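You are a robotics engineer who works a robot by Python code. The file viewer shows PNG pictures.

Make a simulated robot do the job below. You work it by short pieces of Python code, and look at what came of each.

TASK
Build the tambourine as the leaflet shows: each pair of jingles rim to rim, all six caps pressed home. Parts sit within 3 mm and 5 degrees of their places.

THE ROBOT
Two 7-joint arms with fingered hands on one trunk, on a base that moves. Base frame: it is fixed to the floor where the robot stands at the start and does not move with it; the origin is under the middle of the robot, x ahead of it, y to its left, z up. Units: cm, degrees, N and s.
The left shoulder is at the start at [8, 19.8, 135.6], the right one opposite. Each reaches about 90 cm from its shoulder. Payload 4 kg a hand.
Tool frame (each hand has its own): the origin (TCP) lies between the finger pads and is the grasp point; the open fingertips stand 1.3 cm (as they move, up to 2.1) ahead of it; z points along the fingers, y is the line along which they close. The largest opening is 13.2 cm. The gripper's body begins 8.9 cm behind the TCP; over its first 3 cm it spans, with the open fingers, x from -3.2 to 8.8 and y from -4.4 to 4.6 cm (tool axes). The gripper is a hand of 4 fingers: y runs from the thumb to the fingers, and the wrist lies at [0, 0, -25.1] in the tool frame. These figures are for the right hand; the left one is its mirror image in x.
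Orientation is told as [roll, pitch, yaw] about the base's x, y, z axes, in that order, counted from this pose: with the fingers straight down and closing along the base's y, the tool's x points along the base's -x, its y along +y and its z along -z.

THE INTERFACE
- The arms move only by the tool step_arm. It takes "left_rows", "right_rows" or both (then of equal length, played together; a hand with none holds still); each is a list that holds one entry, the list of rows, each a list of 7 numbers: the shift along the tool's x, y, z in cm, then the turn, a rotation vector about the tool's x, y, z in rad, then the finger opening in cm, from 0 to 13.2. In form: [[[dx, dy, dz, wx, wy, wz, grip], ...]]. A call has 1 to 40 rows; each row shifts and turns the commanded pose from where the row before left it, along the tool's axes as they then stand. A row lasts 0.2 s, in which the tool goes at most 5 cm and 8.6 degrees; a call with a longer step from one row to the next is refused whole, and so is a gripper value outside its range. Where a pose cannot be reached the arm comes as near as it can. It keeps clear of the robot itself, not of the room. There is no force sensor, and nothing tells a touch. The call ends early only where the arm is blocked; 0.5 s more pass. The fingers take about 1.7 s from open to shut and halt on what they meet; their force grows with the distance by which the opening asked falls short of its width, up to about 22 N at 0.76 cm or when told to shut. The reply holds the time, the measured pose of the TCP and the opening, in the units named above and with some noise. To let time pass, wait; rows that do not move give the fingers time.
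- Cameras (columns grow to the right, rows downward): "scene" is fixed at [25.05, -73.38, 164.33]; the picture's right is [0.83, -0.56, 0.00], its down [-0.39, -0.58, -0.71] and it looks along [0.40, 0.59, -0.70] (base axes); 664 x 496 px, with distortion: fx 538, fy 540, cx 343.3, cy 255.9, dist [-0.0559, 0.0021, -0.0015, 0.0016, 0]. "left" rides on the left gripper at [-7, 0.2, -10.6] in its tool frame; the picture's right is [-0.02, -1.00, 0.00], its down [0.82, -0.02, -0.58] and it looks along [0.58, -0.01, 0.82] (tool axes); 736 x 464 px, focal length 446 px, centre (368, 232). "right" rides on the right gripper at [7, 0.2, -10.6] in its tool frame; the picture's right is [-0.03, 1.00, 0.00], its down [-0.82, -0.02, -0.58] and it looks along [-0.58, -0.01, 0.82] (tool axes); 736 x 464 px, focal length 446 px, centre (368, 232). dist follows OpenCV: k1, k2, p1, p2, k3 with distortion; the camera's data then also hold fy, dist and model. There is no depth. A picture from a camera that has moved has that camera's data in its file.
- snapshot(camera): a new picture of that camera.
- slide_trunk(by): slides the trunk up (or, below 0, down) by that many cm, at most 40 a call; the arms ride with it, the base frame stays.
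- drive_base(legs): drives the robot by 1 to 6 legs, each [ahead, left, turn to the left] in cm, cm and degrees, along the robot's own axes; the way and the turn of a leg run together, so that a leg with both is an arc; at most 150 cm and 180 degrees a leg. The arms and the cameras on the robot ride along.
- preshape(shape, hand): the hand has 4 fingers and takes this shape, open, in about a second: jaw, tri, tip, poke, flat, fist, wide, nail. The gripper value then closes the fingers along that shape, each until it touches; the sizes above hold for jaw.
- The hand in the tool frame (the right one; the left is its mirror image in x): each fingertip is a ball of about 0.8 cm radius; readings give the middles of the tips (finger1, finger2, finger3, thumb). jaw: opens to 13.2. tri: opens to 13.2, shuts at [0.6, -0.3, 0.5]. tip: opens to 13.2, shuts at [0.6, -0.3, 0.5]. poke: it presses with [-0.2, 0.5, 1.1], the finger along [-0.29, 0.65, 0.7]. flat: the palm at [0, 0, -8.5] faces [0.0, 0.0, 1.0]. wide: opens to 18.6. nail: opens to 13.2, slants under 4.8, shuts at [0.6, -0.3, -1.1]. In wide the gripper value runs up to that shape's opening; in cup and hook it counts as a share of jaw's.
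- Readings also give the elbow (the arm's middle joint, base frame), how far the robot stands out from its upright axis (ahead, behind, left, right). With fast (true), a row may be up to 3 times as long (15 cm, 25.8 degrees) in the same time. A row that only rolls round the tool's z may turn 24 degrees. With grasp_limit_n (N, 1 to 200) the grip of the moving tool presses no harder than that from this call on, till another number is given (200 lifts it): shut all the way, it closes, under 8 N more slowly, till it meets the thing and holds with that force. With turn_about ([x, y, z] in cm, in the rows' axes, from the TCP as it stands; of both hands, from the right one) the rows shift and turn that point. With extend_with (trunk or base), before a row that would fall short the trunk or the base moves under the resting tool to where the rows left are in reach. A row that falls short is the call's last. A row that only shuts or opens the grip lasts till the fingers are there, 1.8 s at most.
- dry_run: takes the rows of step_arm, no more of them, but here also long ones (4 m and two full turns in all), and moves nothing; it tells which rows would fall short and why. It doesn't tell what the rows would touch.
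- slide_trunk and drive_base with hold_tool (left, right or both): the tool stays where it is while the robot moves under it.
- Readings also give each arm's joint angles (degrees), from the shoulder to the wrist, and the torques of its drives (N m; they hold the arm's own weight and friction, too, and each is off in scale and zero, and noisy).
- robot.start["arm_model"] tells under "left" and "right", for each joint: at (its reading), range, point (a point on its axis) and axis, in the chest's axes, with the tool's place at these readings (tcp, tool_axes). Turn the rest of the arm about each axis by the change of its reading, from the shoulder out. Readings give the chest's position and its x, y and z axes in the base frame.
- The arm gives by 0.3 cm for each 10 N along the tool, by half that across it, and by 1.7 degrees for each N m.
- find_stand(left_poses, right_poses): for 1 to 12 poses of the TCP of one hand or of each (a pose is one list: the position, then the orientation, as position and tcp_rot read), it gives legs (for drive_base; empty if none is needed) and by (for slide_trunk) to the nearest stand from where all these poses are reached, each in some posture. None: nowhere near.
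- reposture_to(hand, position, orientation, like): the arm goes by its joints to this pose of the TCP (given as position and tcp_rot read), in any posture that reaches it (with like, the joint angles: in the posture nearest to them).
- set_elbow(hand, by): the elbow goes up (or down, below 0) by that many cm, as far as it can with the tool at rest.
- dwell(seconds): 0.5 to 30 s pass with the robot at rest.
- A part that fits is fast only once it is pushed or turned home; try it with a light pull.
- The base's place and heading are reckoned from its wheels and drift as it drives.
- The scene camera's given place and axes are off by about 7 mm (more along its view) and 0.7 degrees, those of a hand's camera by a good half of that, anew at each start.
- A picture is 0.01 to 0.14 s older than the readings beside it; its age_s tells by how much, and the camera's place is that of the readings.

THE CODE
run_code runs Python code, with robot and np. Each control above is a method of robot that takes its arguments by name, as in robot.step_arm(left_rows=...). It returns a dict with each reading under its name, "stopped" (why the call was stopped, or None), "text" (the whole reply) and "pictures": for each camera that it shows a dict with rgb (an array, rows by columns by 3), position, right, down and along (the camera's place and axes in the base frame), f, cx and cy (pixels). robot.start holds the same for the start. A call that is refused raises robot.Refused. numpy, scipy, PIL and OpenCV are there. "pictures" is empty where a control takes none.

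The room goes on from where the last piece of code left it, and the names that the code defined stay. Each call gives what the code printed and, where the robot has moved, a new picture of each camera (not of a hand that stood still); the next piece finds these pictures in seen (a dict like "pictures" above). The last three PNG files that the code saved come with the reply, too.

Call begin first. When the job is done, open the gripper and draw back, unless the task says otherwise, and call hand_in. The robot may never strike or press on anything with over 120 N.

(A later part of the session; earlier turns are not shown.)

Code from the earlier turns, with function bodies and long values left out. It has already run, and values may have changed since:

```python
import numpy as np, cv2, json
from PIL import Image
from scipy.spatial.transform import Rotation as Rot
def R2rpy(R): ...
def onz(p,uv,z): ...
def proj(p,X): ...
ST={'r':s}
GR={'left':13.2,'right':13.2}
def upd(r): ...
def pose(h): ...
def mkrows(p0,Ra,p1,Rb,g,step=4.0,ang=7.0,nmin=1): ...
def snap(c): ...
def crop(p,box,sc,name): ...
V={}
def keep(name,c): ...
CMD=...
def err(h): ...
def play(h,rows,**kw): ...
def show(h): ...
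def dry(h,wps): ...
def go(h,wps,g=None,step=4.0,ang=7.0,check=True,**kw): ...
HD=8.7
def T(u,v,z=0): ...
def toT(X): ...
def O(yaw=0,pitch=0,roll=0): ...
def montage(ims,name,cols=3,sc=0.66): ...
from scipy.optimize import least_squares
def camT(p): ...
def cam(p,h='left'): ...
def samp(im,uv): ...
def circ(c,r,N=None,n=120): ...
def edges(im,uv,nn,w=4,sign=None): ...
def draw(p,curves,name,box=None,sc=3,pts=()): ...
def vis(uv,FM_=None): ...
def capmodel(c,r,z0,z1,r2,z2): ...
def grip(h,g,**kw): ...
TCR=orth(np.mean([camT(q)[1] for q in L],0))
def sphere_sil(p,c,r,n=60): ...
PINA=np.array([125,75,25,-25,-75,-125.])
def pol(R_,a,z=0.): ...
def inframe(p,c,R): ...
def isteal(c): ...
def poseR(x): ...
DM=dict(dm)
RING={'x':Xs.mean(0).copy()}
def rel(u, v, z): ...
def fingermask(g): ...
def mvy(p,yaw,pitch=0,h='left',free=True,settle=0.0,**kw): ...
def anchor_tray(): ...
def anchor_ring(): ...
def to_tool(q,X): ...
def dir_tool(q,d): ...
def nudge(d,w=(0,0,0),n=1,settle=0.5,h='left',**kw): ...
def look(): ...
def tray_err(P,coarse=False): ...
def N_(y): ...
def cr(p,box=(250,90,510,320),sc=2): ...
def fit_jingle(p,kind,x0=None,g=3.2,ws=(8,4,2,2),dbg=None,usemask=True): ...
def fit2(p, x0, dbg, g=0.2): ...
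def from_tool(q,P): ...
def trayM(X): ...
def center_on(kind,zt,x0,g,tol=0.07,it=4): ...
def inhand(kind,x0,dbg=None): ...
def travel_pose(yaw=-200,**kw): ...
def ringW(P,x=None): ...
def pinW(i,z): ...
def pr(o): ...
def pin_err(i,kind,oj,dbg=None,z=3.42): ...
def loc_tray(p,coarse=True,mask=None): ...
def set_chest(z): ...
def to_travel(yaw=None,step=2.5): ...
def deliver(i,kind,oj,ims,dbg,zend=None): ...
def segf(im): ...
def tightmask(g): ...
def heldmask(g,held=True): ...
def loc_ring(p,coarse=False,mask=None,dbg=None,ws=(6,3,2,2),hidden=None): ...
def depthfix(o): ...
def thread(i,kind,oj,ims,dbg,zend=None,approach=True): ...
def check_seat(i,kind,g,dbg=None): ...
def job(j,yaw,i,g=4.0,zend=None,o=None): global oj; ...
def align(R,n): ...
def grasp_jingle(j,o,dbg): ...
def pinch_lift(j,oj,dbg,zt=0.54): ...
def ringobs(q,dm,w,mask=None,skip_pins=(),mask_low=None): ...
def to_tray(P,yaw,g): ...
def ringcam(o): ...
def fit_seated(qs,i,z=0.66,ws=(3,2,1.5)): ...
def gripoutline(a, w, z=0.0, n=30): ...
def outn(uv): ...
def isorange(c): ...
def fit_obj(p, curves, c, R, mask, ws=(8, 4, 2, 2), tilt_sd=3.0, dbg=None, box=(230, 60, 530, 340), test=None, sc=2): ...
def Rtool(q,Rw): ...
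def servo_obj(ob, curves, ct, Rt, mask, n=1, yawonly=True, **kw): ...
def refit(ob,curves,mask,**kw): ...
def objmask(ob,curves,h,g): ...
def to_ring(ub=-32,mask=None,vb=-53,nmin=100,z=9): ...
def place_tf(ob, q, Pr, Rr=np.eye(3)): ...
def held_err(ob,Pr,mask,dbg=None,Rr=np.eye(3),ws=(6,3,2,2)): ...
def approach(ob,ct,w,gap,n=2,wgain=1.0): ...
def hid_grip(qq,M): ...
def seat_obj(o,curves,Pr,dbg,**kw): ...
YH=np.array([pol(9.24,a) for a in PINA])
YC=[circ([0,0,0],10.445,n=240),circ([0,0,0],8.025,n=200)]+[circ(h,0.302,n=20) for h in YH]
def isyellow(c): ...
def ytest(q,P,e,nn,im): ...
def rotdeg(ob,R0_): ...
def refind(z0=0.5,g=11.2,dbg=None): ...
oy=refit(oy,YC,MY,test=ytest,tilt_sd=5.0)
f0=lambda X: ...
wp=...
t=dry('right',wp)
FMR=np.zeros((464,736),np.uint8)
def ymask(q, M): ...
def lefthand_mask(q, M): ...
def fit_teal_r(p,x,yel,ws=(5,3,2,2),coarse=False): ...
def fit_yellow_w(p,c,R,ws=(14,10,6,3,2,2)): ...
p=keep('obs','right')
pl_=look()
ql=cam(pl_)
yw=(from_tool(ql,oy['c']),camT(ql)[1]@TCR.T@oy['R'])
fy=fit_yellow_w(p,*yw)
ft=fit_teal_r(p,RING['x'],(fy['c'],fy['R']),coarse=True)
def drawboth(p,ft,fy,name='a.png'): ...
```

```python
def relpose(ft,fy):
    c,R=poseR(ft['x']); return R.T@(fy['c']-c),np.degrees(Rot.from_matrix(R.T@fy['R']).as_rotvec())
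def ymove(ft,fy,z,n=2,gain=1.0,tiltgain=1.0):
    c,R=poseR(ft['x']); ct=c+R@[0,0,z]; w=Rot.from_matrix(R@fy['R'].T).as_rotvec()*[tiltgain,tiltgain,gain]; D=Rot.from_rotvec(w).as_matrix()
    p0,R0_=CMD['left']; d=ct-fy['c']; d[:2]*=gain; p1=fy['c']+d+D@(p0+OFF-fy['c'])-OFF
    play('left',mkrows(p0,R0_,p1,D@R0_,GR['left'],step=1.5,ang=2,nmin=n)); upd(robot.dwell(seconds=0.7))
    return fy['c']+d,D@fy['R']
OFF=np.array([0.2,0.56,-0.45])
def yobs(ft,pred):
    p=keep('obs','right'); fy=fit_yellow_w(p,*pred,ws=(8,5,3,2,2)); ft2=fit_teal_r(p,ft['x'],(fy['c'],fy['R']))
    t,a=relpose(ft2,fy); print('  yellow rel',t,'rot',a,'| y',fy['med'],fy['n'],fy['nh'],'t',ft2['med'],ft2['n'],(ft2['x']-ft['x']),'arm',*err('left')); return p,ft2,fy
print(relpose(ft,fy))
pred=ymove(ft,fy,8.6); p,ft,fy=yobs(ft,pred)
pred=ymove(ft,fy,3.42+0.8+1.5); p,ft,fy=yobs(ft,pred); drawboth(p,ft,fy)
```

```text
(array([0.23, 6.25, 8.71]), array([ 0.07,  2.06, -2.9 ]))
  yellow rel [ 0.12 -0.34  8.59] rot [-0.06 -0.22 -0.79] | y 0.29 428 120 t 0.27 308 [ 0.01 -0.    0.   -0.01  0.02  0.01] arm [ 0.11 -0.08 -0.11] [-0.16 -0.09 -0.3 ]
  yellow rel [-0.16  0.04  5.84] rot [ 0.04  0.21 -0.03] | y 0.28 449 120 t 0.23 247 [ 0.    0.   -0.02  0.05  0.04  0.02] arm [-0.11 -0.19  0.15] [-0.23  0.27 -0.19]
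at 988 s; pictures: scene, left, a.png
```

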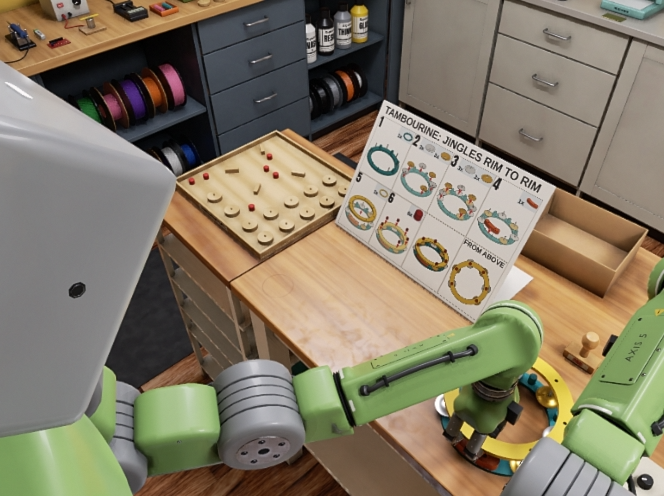

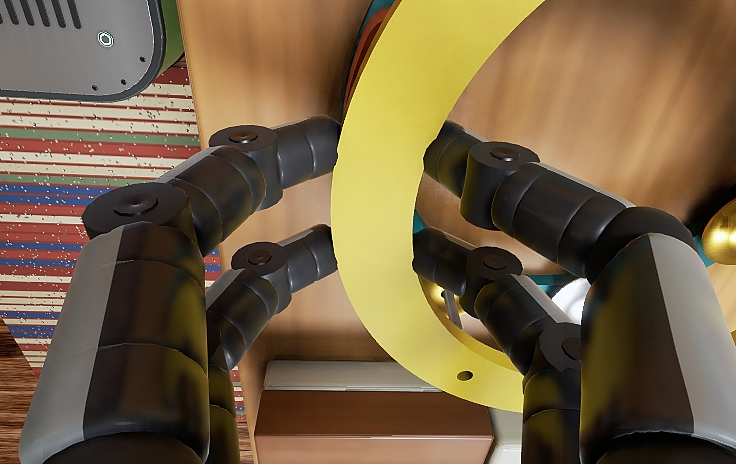

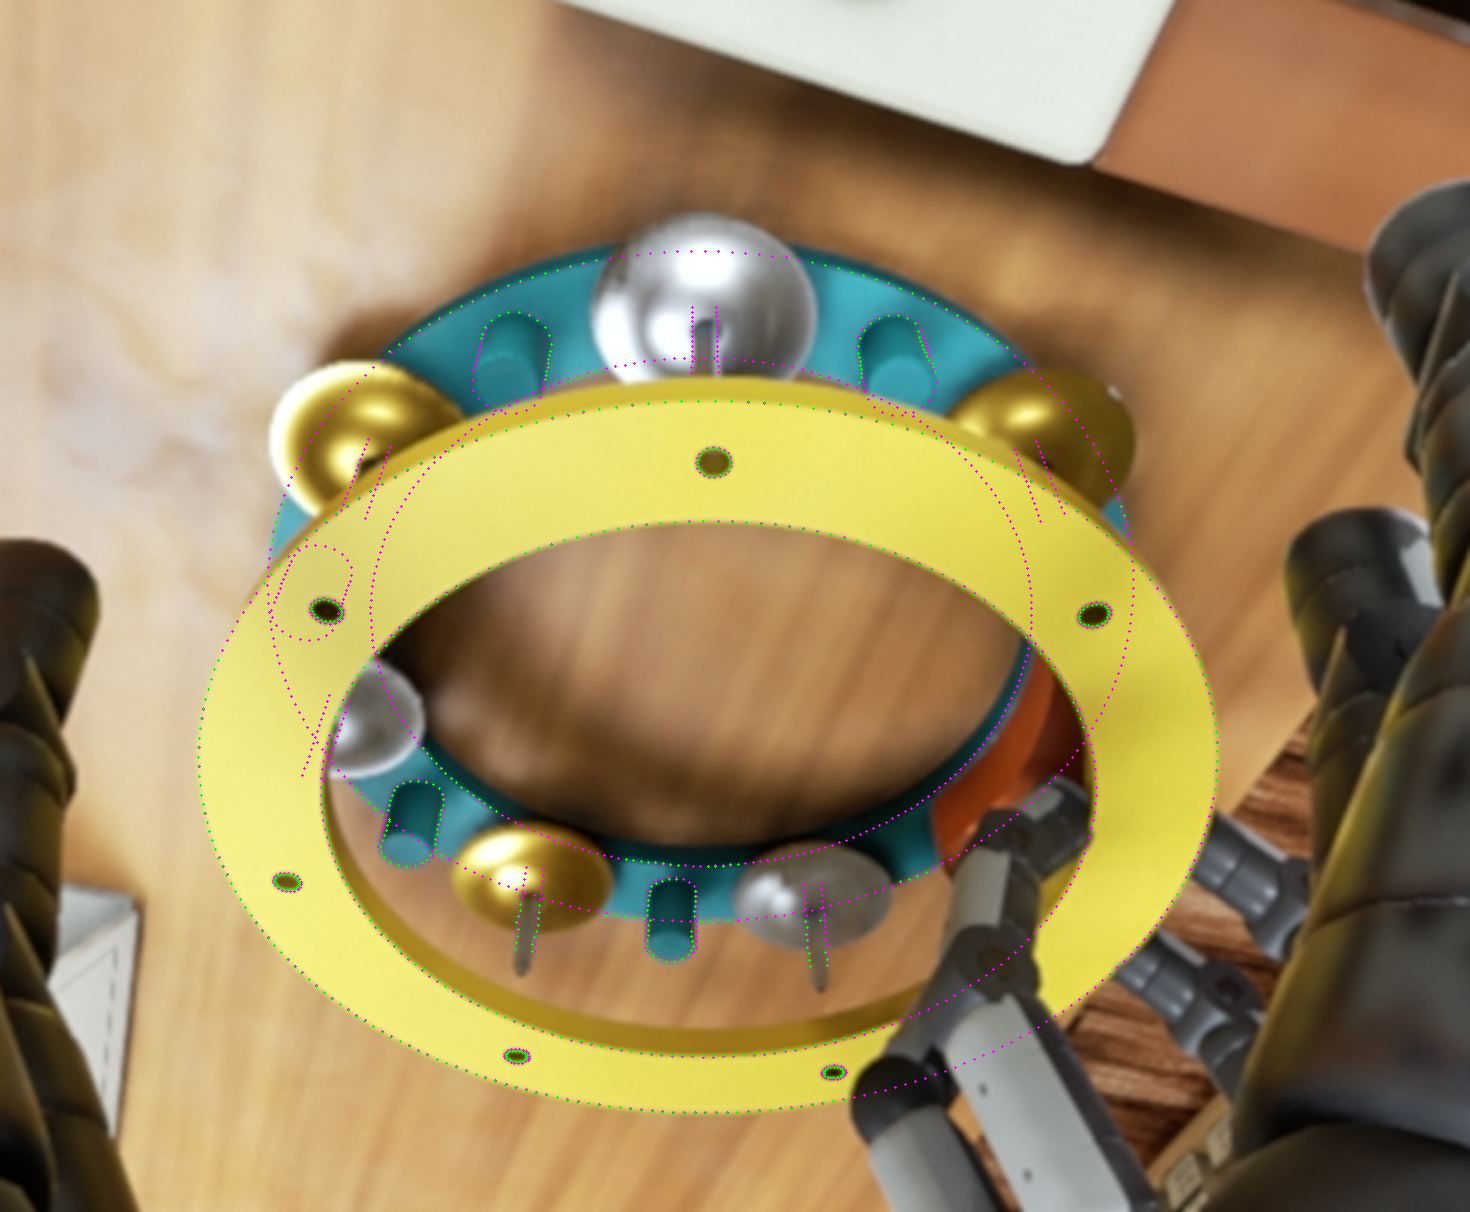

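```python
def holeerr(ft,fy):
    c,R=poseR(ft['x']); Hh=((YH-[0,0,0.8])@fy['R'].T+fy['c']-c)@R; return np.linalg.norm((Hh-YH)[:,:2],axis=1),Hh[:,2]-3.42
pred=ymove(ft,fy,4.75,tiltgain=0.7); p,ft,fy=yobs(ft,pred)
for k in range(5):
    pred=ymove(ft,fy,4.5,n=1,gain=0.8,tiltgain=0.5); p,ft,fy=yobs(ft,pred); he,hz=holeerr(ft,fy); print('   ',he,hz)
    if he.max()<0.09: break
drawboth(p,ft,fy)
```

```text
yellow rel [-0.08  0.11  4.77] rot [ 0.1  -0.25 -0.04] | y 0.28 448 120 t 0.22 186 [-0.    0.01  0.   -0.    0.03  0.01] arm [-0.12 -0.27  0.1 ] [ 0.   -0.02 -0.22]
  yellow rel [-0.    0.18  4.46] rot [ 0.18 -0.13  0.54] | y 0.28 441 116 t 0.21 155 [ 0.   -0.01  0.03 -0.01  0.02  0.01] arm [ 0.06 -0.06  0.07] [-0.01  0.16 -0.15]
    [0.15 0.22 0.26 0.26 0.22 0.15] [0.25 0.27 0.27 0.25 0.22 0.2 ]
  yellow rel [-0.02  0.03  4.52] rot [ 0.2  -0.14  0.39] | y 0.27 445 117 t 0.2 171 [ 0.01  0.   -0.02 -0.01  0.01  0.01] arm [-0.18 -0.21 -0.04] [0.13 0.03 0.29]
    [0.07 0.1  0.11 0.09 0.07 0.03] [0.31 0.33 0.33 0.3  0.27 0.26]
  yellow rel [ 0.04 -0.03  4.49] rot [-0.14 -0.05 -0.15] | y 0.28 446 120 t 0.21 167 [ 0.    0.01 -0.01  0.01  0.    0.03] arm [-0.03 -0.11  0.12] [-0.07 -0.01 -0.  ]
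    [0.07 0.08 0.08 0.07 0.05 0.03] [0.25 0.25 0.27 0.29 0.29 0.28]
at 994 s; pictures: scene, left, a.png
```

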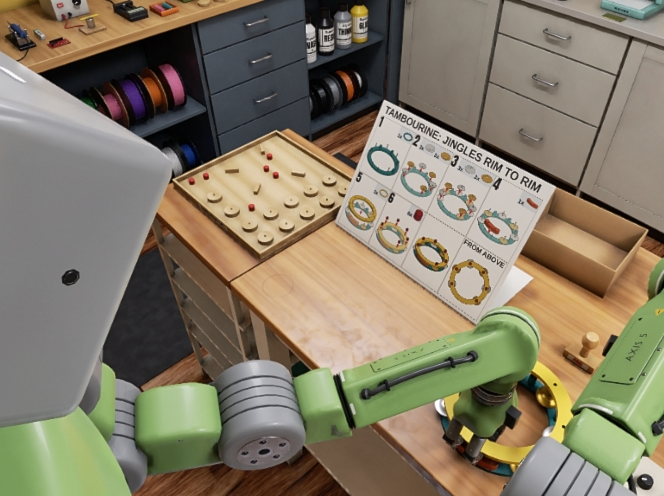

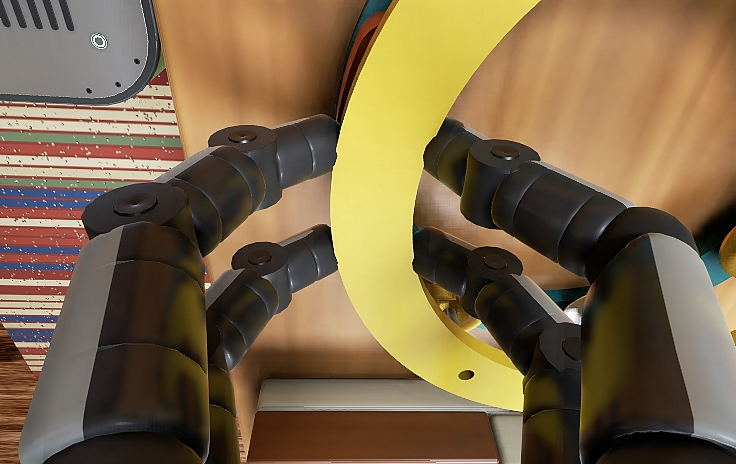

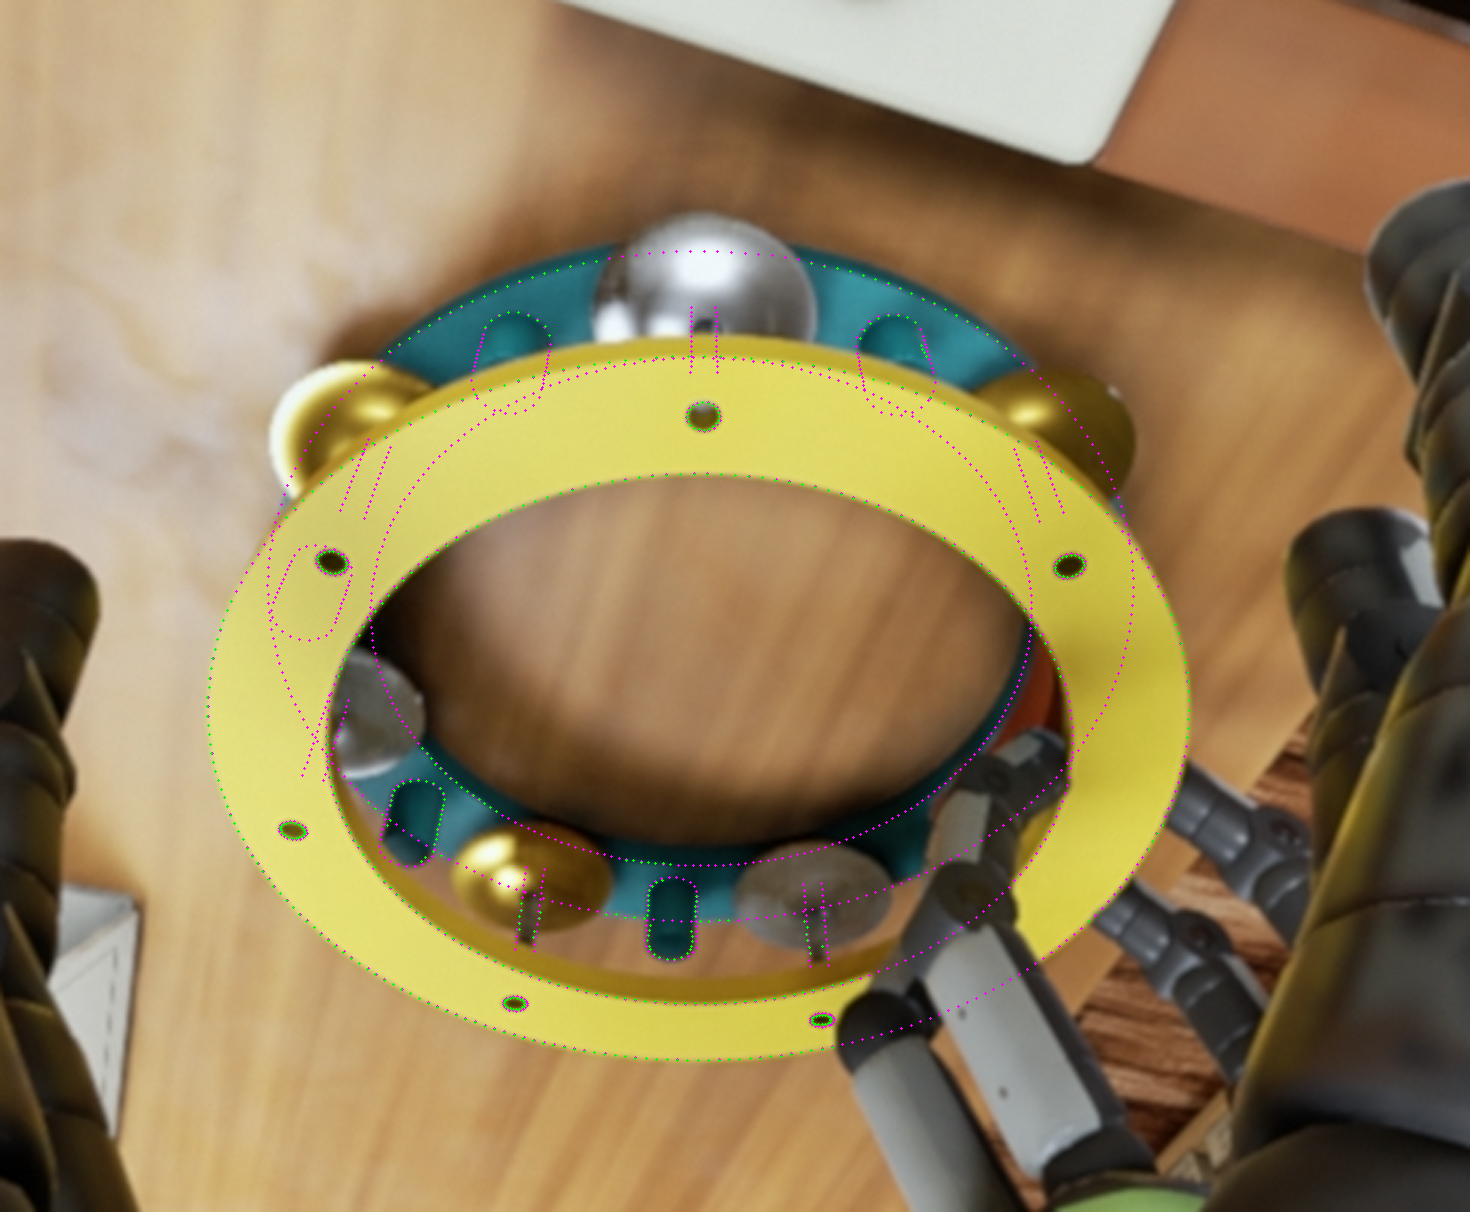

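```python
for z in (4.05,3.75,3.4,3.05,2.75):
    pred=ymove(ft,fy,z,n=2,gain=0.7,tiltgain=0); p,ft,fy=yobs(ft,pred); he,hz=holeerr(ft,fy); print('   ',he,hz)
    t,a=relpose(ft,fy)
    if t[2]-z>0.25 or np.abs(a[:2]).max()>1.2: print('hangs'); break
crop(p,(180,120,560,440),3,'a.png')
```

```text
yellow rel [-0.02 -0.04  3.86] rot [-0.07  0.05 -0.08] | y 0.28 440 116 t 0.18 123 [ 0.01 -0.03  0.04 -0.01  0.01  0.02] arm [-0.24 -0.2  -0.03] [-0.    0.12 -0.21]
    [0.03 0.04 0.05 0.06 0.05 0.04] [-0.37 -0.38 -0.38 -0.37 -0.36 -0.35]
  yellow rel [0.06 0.02 3.83] rot [-0.05  0.01 -0.1 ] | y 0.28 442 115 t 0.16 125 [ 0.02 -0.01  0.01 -0.02  0.    0.01] arm [-0.04 -0.17  0.09] [-0.03 -0.1  -0.16]
    [0.08 0.07 0.06 0.05 0.04 0.05] [-0.39 -0.4  -0.39 -0.39 -0.38 -0.38]
  yellow rel [0.01 0.02 3.22] rot [ 0.09  1.04 -0.32] | y 0.25 433 114 t 0.14 86 [ 0.04 -0.    0.01 -0.03  0.01 -0.33] arm [ 0.07 -0.02  0.  ] [-0.03 -0.1  -0.23]
    [0.06 0.04 0.03 0.04 0.06 0.07] [-0.89 -1.03 -1.15 -1.16 -1.06 -0.92]
  yellow rel [ 1.05 -1.61  2.86] rot [ 0.32  0.75 -5.69] | y 0.28 366 42 t 0.36 12 [-1.17  0.16 -0.14 -0.   -0.   -0.02] arm [-0.05 -0.1  -0.03] [-0.16 -0.04 -0.56]
    [2.13 2.68 2.82 2.49 1.8  1.09] [-1.25 -1.34 -1.45 -1.49 -1.43 -1.32]
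  yellow rel [ 1.34 -0.96  2.29] rot [ 0.07 -0.38 -4.68] | y 0.26 452 105 t 0.73 14 [0.14 0.02 0.42 0.01 0.01 0.01] arm [ 0.1  -0.    0.97] [-0.46 -0.61  0.06]
    [2.06 2.38 2.33 1.91 1.28 0.9 ] [-1.96 -1.9  -1.87 -1.88 -1.93 -1.98]
at 1002 s; pictures: scene, left, a.png
```

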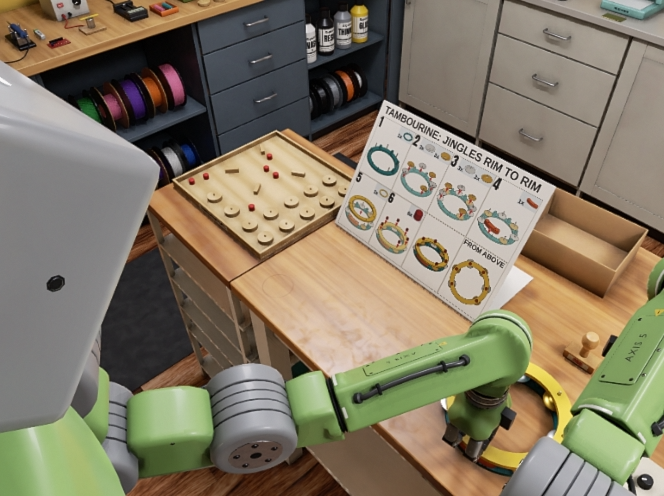

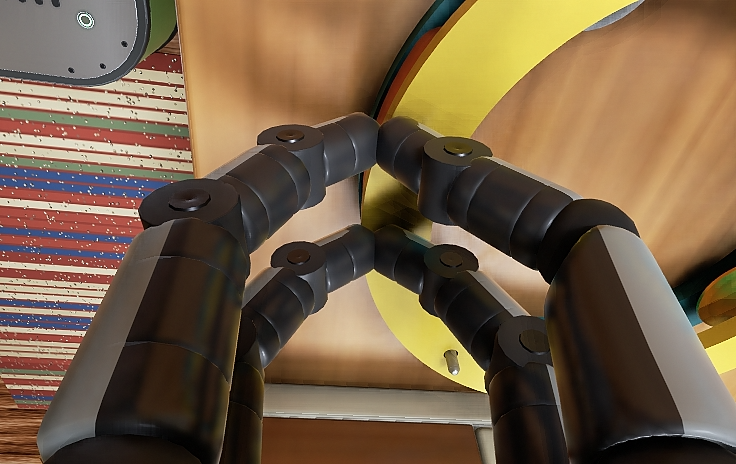

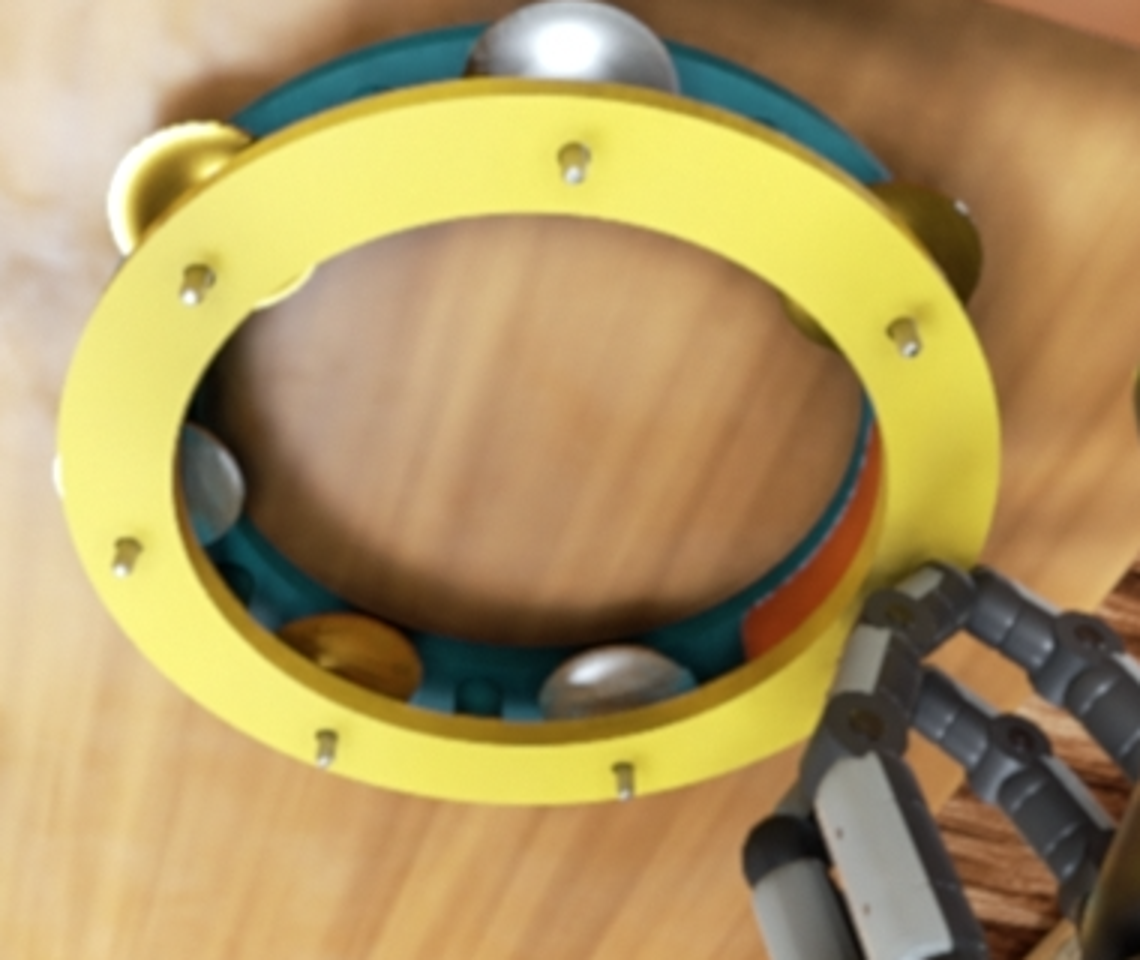

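```python
go('left',[(CMD['left'][0]+[0,0,5],None)],step=1.0); upd(robot.dwell(seconds=0.6)); show('left')
p=keep('obs','right'); crop(p,(180,120,560,440),3,'a.png')
grip('left',13.2)
go('right',[(T(13,-79,100),O(60,-5)),(T(12,-86,101),O(-5,-20)),(T(5,-103,104),O(-35,-30)),(T(-10,-118,106),O(-60,-35)),(rel(22,-58,107),O(-70,-35))],step=3); show('right')
mvy(ringW([-4,0,13]),-180,settle=0.7); p=look(); V['afterY']=p
```

```text
left [64.69, -44.52, 88.73] [-1.7, 0.2, 112.7] err [-0.11 -0.02 -0.01] [-0.01  0.12  0.06] grip 0.01 j [-26.4, -3.0, 78.5, 29.0, 45.6, -129.0, -100.7] t 1003.6
right [53.02, -107.36, 107.21] [0.3, -35.3, -54.6] err [ 0.07 -0.05  0.21] [-0.1  -0.37 -0.19] grip 13.17 j [69.4, -28.1, 76.3, 99.2, 120.5, 146.8, 31.6] t 1013.3
at 1017 s; pictures: scene, right, left, a.png
```

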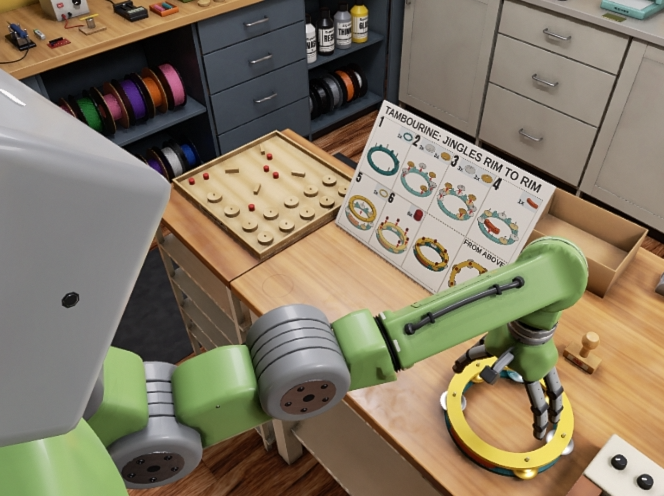

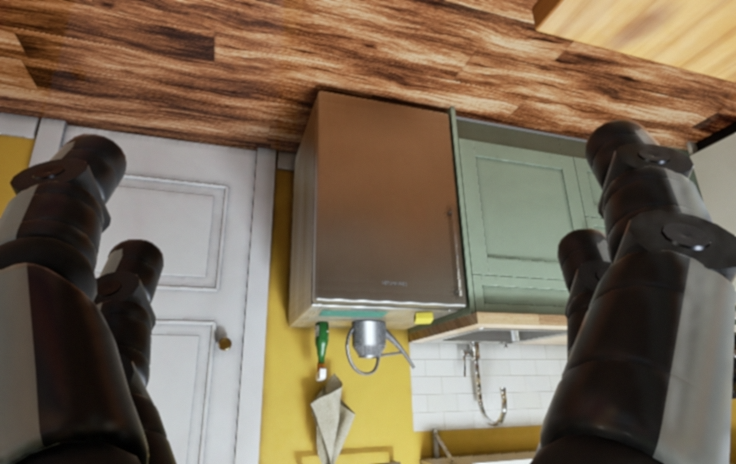

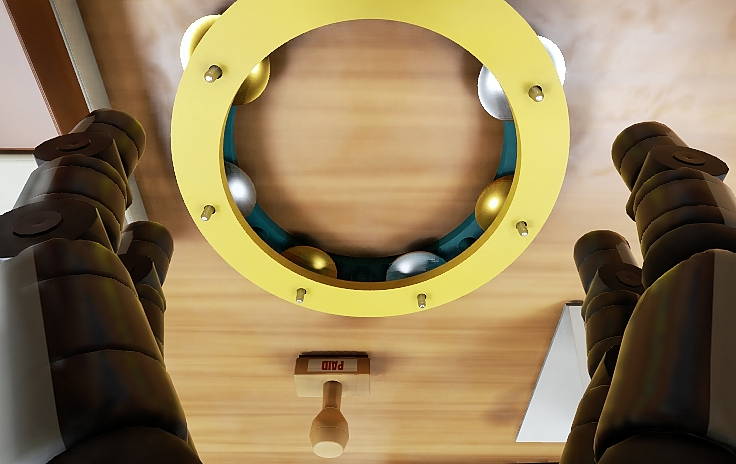

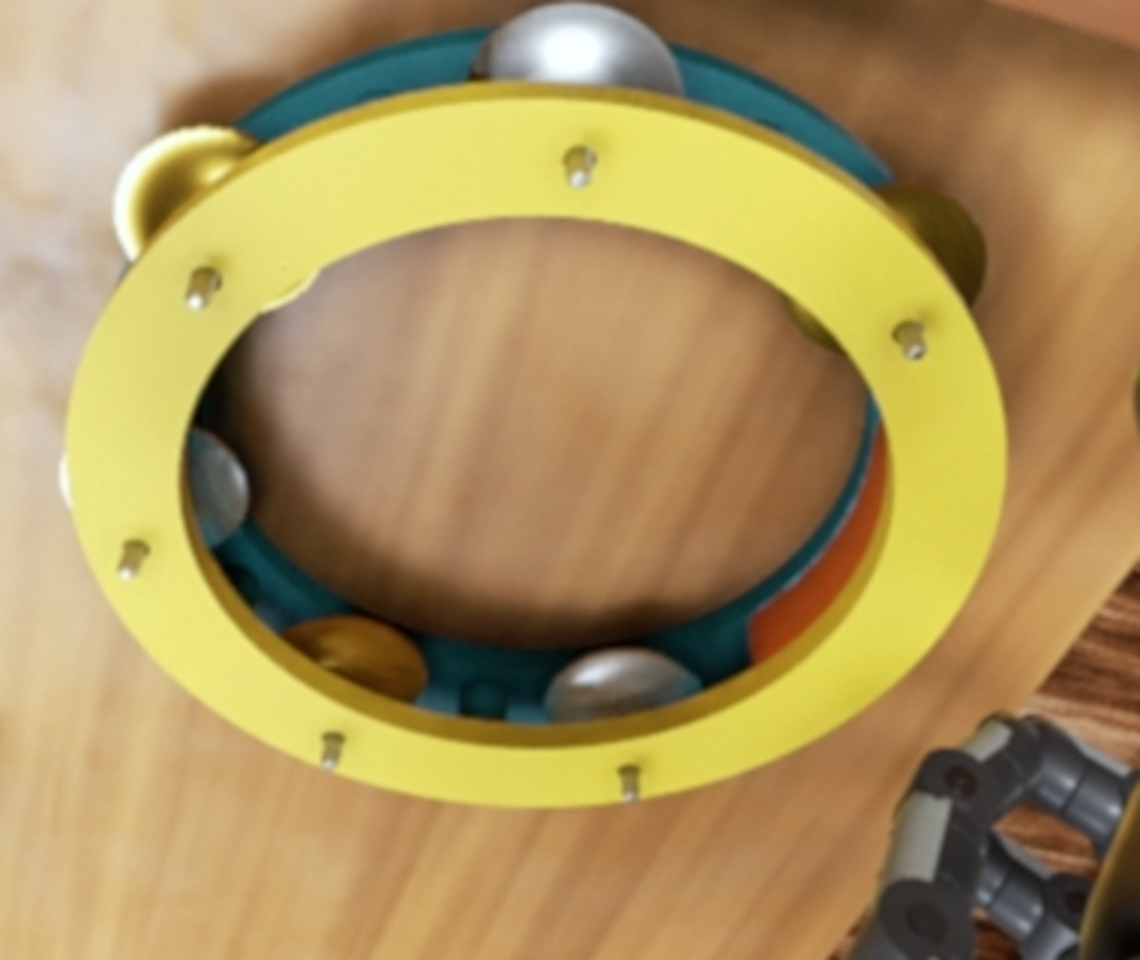

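```python
import inspect
p=look(); Image.fromarray(p['rgb']).resize((1472,928),Image.BICUBIC).save('a.png')
s=snap('scene'); Image.fromarray(s['rgb']).resize((1328,992),Image.BICUBIC).save('b.png')
show('left'); print([ (np.round(np.mean(c,0),2), len(c)) for c in YC], YH if np.size(YH)<20 else type(YH))
```

```text
left [70.33, -43.39, 93.65] [0.0, -0.4, -164.4] err [ 0.01  0.02 -0.03] [-0.05  0.19 -0.08] grip 13.18 j [-23.6, 20.0, 71.9, 11.5, 47.3, -130.2, -19.5] t 1016.8
[(array([-0., -0.,  0.]), 240), (array([0., 0., 0.]), 200), (array([-5.3 ,  7.57,  0.  ]), 20), (array([2.39, 8.93, 0.  ]), 20), (array([8.37, 3.9 , 0.  ]), 20), (array([ 8.37, -3.9 ,  0.  ]), 20), (array([ 2.39, -8.93,  0.  ]), 20), (array([-5.3 , -7.57,  0.  ]), 20)] [[-5.3   7.57  0.  ]
 [ 2.39  8.93  0.  ]
 [ 8.37  3.9   0.  ]
 [ 8.37 -3.9   0.  ]
 [ 2.39 -8.93  0.  ]
 [-5.3  -7.57  0.  ]]
at 1017 s; pictures: a.png, b.png
```

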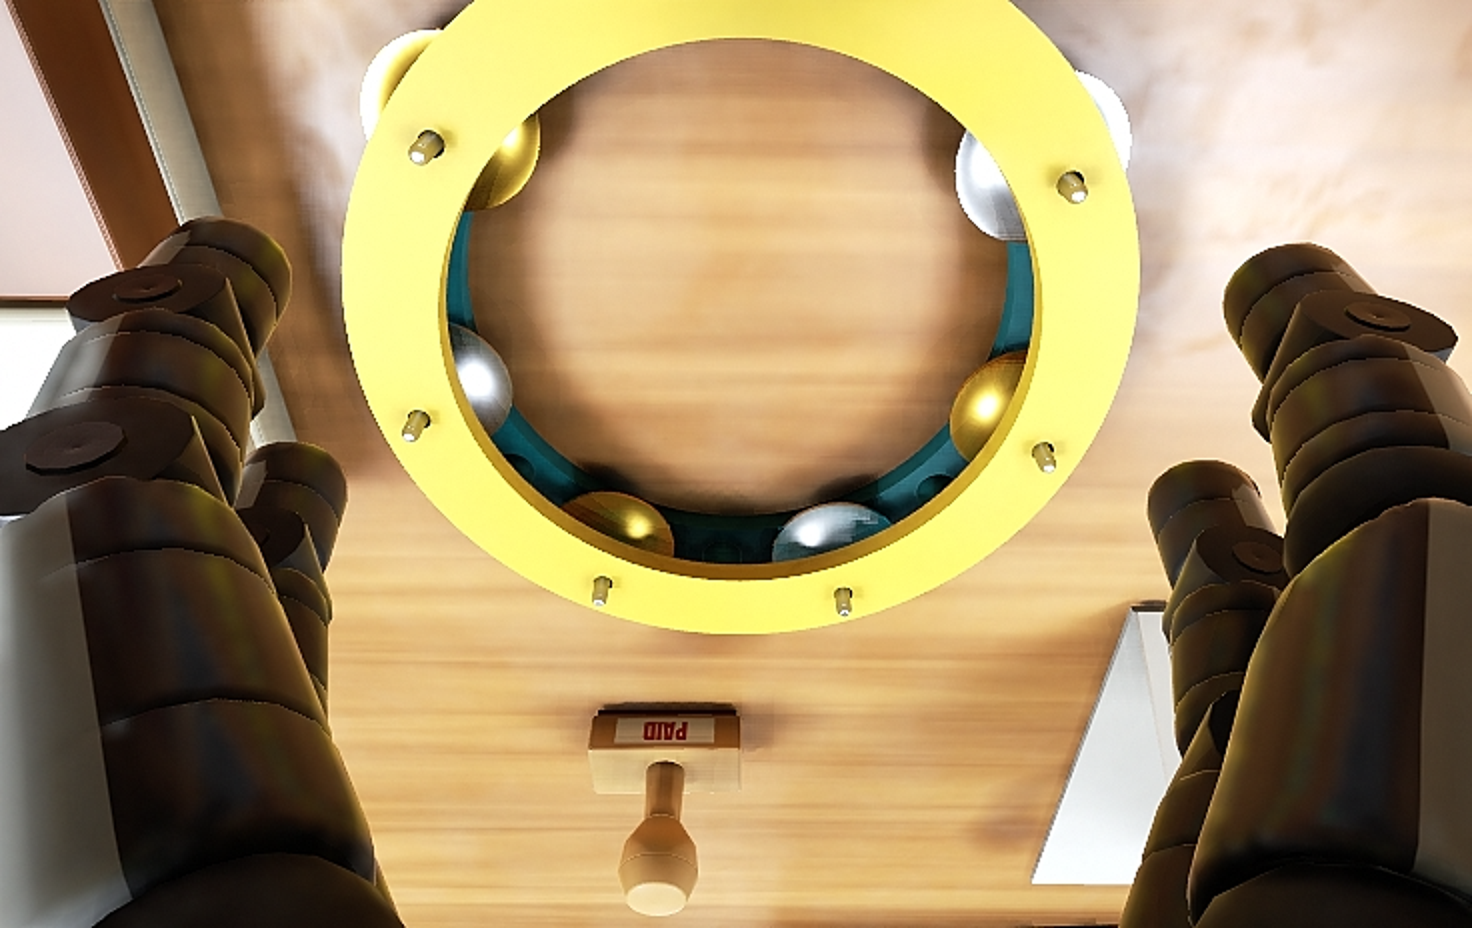

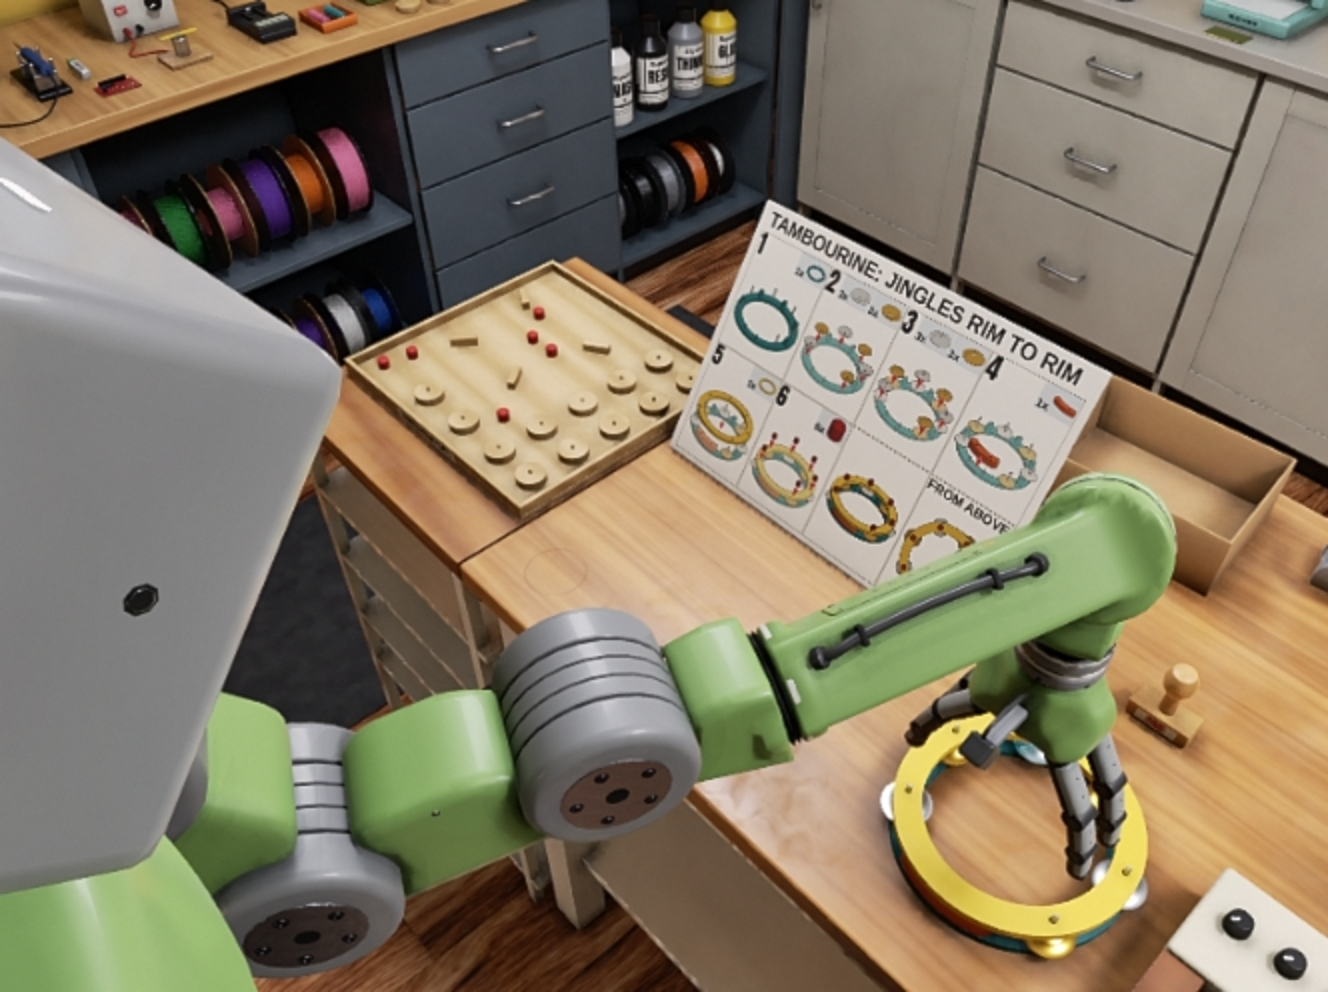

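```python
q=cam(p)
tips=np.array([(1077,195),(1048,466),(843,609),(600,601),(410,434),(418,156)])/2-0.25
X=np.array([onz(q,t,84.12) for t in tips]); 
x0=RING['x'].copy()
so=least_squares(lambda y:(proj(q,ringW(np.array([pol(9.24,a,3.42) for a in PINA]),np.r_[y[0],y[1],y[2],0,0,y[3]]))-tips).ravel(),[x0[0],x0[1],80.7,x0[5]])
print(so.x,np.round(so.fun,1), 'old',x0)
x1=np.r_[so.x[:3],0,0,so.x[3]]
c,R=poseR(x1); dbg=[]
ob=fit_obj(p,YC,to_tool(q,c+[0,0,2.55]),Rtool(q,R),fingermask(13.2),ws=(6,3,2,2),tilt_sd=5,dbg=dbg,box=(140,0,600,340),test=ytest,sc=3)
cw=from_tool(q,ob['c']); Rw=camT(q)[1]@TCR.T@ob['R']
print(cw,toT(cw),Rot.from_matrix(Rw).as_euler('xyz',degrees=True),ob['med'],ob['n'])
Image.fromarray(dbg[0]).save('a.png')
```

```text
[ 74.65 -42.32  80.59  13.77] [-0.3 -0.3 -0.2 -0.   0.5  0.7 -0.5 -0.5  0.   0.5  0.4 -0.3] old [ 74.13 -42.22  80.7    0.     0.    17.64]
[ 74.6  -42.27  83.27] [ 16.84 -57.22  83.27] [-0.06 -0.01 13.57] 0.17 473
at 1017 s; pictures: a.png
```

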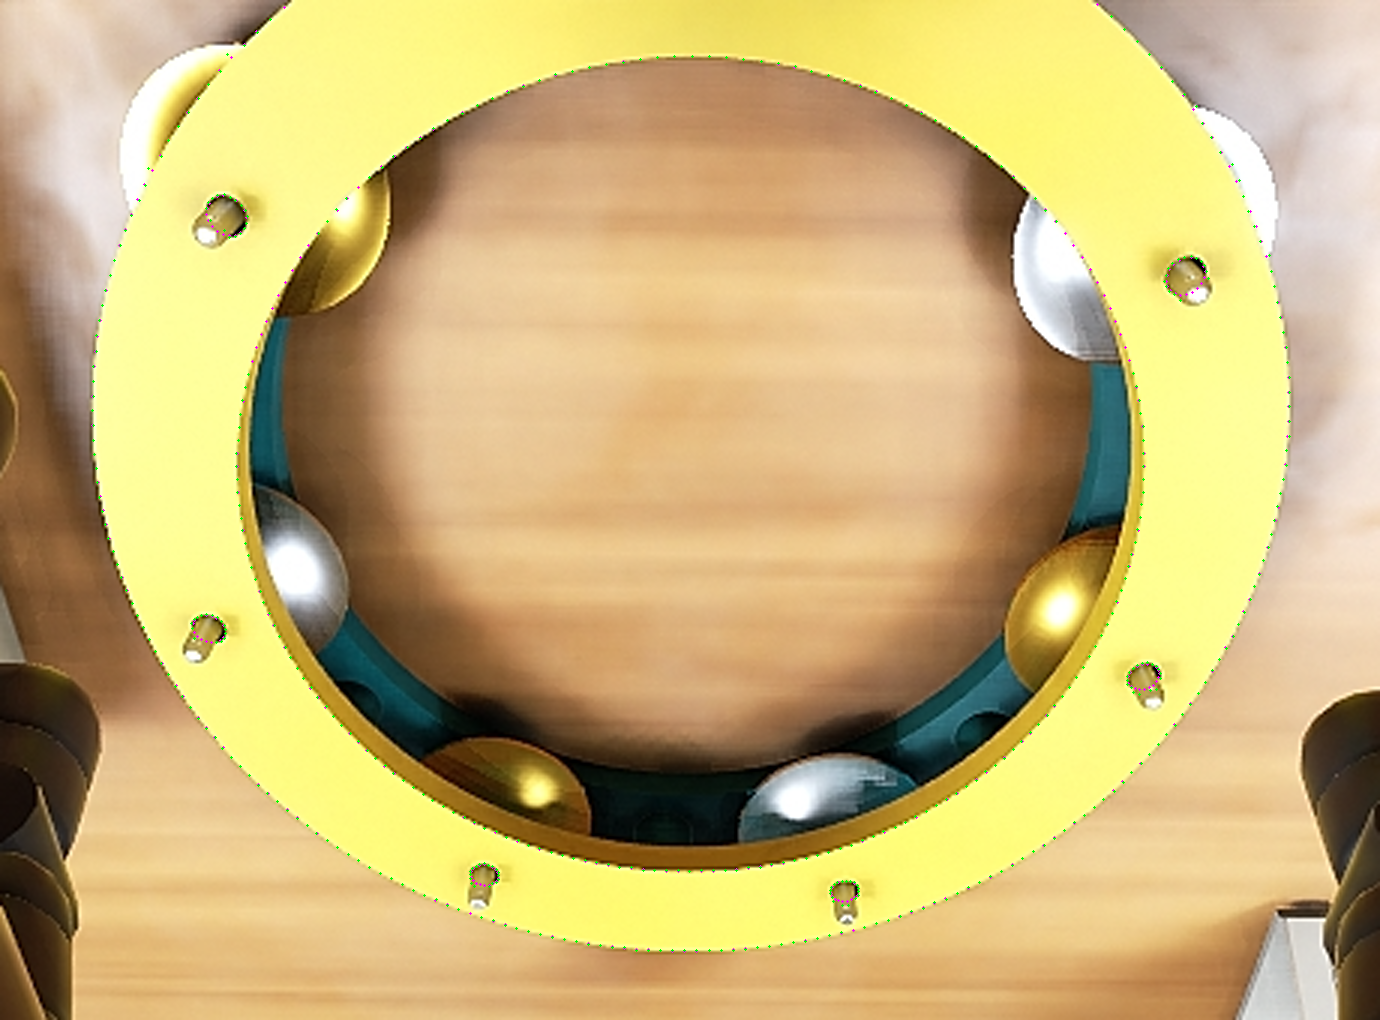

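```python
YZ=2.56
RING['x']=np.r_[cw[:2],80.7,0,0,13.62]; RT=np.r_[toT(cw)[:2],80.7]; RA=13.62-HD; print(RT,RA)
CAPPED=set()
def loc_yel(p,coarse=False,mask=None,dbg=None,ws=(5,3,2,2),hide=(),box=None,sc=2):
    q=cam(p); im=p['rgb']; x=RING['x'].copy(); x[2]=80.7; x[3:5]=0
    mask=fingermask(GR['left']) if mask is None else mask
    if coarse:
        yl=isyellow(im.astype(float)).astype(float); a=np.arange(0,360,2.)
        Pin=np.vstack([pol(r_,a,YZ) for r_ in(8.2,8.7,9.8,10.3)]); Pout=np.vstack([pol(r_,a,YZ-0.4) for r_ in(7.3,7.6,10.9,11.2)]); best=(-1e9,None)
        def s0(P,y):
            Xw=ringW(P,y); uv=proj(q,Xw); u=uv[:,0].round().astype(int); v=uv[:,1].round().astype(int); ok=(u>=0)&(u<736)&(v>=0)&(v<464)&(((Xw-q['position'])@q['along'])>3); return yl[v[ok],u[ok]].sum()
        for dx in np.arange(-3,3.01,0.12):
            for dy in np.arange(-3,3.01,0.12):
                y=x+[dx,dy,0,0,0,0]; s_=s0(Pin,y)-s0(Pout,y)
                if s_>best[0]: best=(s_,y)
        x=best[1]; ws=(10,8)+tuple(ws)
    xp=x.copy()
    cs=[YC[0],YC[1]]+[YC[2+i] for i in range(6) if i not in CAPPED and i not in hide]; P0=np.vstack(cs); P=P0+[0,0,YZ]; hole=(np.hypot(P0[:,0],P0[:,1])>8.5)&(np.hypot(P0[:,0],P0[:,1])<10)
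    for w in ws:
        qq=inframe(q,*poseR(x)); M=mask.copy(); Mp=np.zeros_like(mask)
        for i in range(6):
            if ((pol(9.24,PINA[i],YZ)-qq['position'])@qq['along'])>4:
                c_=pol(9.24,PINA[i],0)
                S=capmodel(c_,0.85,YZ,YZ+1.6,0.6,YZ+1.9) if i in CAPPED else capmodel(c_,0.29,YZ+0.08,YZ+0.7,0.2,YZ+0.95)
                cv2.fillConvexPoly(M if i in CAPPED else Mp,cv2.convexHull(np.clip(proj(qq,S),-3000,3000).astype(np.int32)),1)
        uvs=[proj(qq,k+[0,0,YZ]) for k in cs]; uv=np.vstack(uvs); nn=np.vstack([outn(u) for u in uvs]); e,g_=edges(im,uv,nn,w)
        ok=(g_>6)&vis(uv,M)&(((P-qq['position'])@qq['along'])>3)&ytest(inframe(qq,np.array([0,0,YZ]),np.eye(3)),P0,e,nn,im)&(hole|vis(uv,Mp))
        if w>6: ok&=~hole
        def f(y): return np.r_[((proj(inframe(q,*poseR(y)),P[ok])-e[ok])*nn[ok]).sum(1),(y[2]-80.7)/0.1,y[3]/0.05,y[4]/0.05,(y[:2]-xp[:2])/1.0,(y[5]-xp[5])/(1.5 if coarse else 0.3)]
        so=least_squares(f,x,loss='cauchy',f_scale=0.5 if w<6 else 2); x=so.x
    d=x-RING['x']; RING['x']=x; C=np.linalg.inv(so.jac.T@so.jac)
    if dbg is not None:
        qq=inframe(q,*poseR(x)); dbg.append(draw(qq,[P[((P-qq['position'])@qq['along'])>3]]+[circ(pol(9.24,a_,3.42),0.14,n=10) for a_ in PINA],None,box,sc,pts=e[ok]))
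    return dict(d=np.round(d,2),med=round(float(np.median(abs(so.fun))),2),n=int(ok.sum()),nh=int((ok&hole).sum()),q=q,C=C)
dbg=[]; o=loc_yel(p,dbg=dbg); pr(o); print(RING['x'])
ims=[]; TIPS={}
def tips_tool():
    r=ST['r']; pp,RR=pose('left'); out={}
    for k in r:
        if 'left' in k and ('finger' in k or 'thumb' in k): out[k]=r[k]
    return out
print(tips_tool())
print(ST['r']['text'][:1500])
```

```text
[ 16.84 -57.22  80.7 ] -2.144177895572165
{'d': array([ 0.  , -0.  ,  0.01, -0.01, -0.  , -0.03]), 'med': 0.16, 'n': 474, 'nh': 103}
[ 74.6  -42.28  80.71  -0.01  -0.    13.59]
{'left_fingertips': [[-1.83, 7.31, 0.54], [1.87, 7.45, 0.45], [1.8, -7.36, 0.72], [-1.81, -7.41, 0.63]]}
time_s: 1016.8
left_position: [70.33, -43.39, 93.65]
left_tcp_rot: [0.0, -0.4, -164.4]
left_grip_width: 13.18
left_shape: jaw
left_fingertips: [[-1.83, 7.31, 0.54], [1.87, 7.45, 0.45], [1.8, -7.36, 0.72], [-1.81, -7.41, 0.63]]
left_joint angles: [-23.6, 20.0, 71.9, 11.5, 47.3, -130.2, -19.5]
left_joint torques: [0.57, 16.86, 11.87, 4.79, 0.07, -0.03, -0.11]
left_elbow: [39.78, -39.45, 115.16]
right_position: [53.07, -107.46, 107.23]
right_tcp_rot: [0.2, -35.1, -54.5]
right_grip_width: 13.17
right_shape: jaw
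right_fingertips: [[1.8, 7.34, 0.57], [-1.86, 7.37, 0.5], [-1.82, -7.4, 0.53], [1.78, -7.39, 0.49]]
right_joint angles: [69.4, -29.1, 79.0, 97.3, 120.6, 146.5, 31.8]
right_joint torques: [0.2, 5.96, 10.5, 5.25, 0.04, -0.35, -0.02]
right_elbow: [33.17, -79.59, 104.09]
trunk travel left (down, up): [-67.9, 16.1]
robot x, y, heading: [15.56, -57.82, 16.3]
stands out: [62.4, 27.5, 28.6, 63.8]
chest position: [15.82, -57.56, 126.95]
chest axes: [[0.9615, 0.2749, -0.0018], [-0.2749, 0.9615, 0.0012], [0.002, -0.0007, 1.0]]
at 1017 s; pictures: none, as the robot has not moved
```

```python
ims=[]
for shp in ('tri','tip'):
    upd(robot.preshape(shape=shp,hand='left')); GR['left']=13.2
    for g in (5,3,1.5,0):
        grip('left',g,grasp_limit_n=5); upd(robot.dwell(seconds=0.5))
        p=keep(f'{shp}{g}','left'); print(shp,g,ST['r']['left_grip_width'],ST['r']['left_fingertips']); TIPS[(shp,g)]=np.array(ST['r']['left_fingertips'])
        if g in (3,1.5,0): ims.append(p['rgb'])
montage(ims,'a.png',cols=3,sc=0.66)
```

```text
tri 5 4.99 [[-1.87, 3.35, 0.47], [1.8, 3.23, 0.54], [1.83, -3.21, 0.5], [-1.76, -3.36, 0.57]]
tri 3 2.93 [[-1.73, 2.17, 0.44], [1.75, 2.2, 0.48], [1.79, -2.24, 0.52], [-1.85, -2.33, 0.45]]
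tri 1.5 1.59 [[-1.77, 1.66, 0.5], [1.84, 1.5, 0.49], [1.84, -1.58, 0.41], [-1.85, -1.56, 0.45]]
tri 0 0.01 [[-1.81, 0.58, 0.65], [1.81, 0.75, 0.47], [1.77, -0.49, 0.47], [-1.79, -0.53, 0.54]]
tip 5 4.99 [[-1.77, 3.31, 0.41], [1.81, 3.28, 0.54], [1.76, -3.28, 0.59], [-1.84, -3.34, 0.53]]
tip 3 3.0 [[-1.77, 2.29, 0.57], [1.82, 2.23, 0.51], [1.81, -2.24, 0.48], [-1.81, -2.33, 0.48]]
tip 1.5 1.34 [[-1.79, 1.51, 0.6], [1.81, 1.57, 0.61], [1.8, -1.46, 0.64], [-1.79, -1.62, 0.61]]
tip 0 0.0 [[-1.79, 0.62, 0.54], [1.88, 0.59, 0.52], [1.84, -0.58, 0.52], [-1.83, -0.43, 0.45]]
at 1034 s; pictures: scene, left, a.png
```

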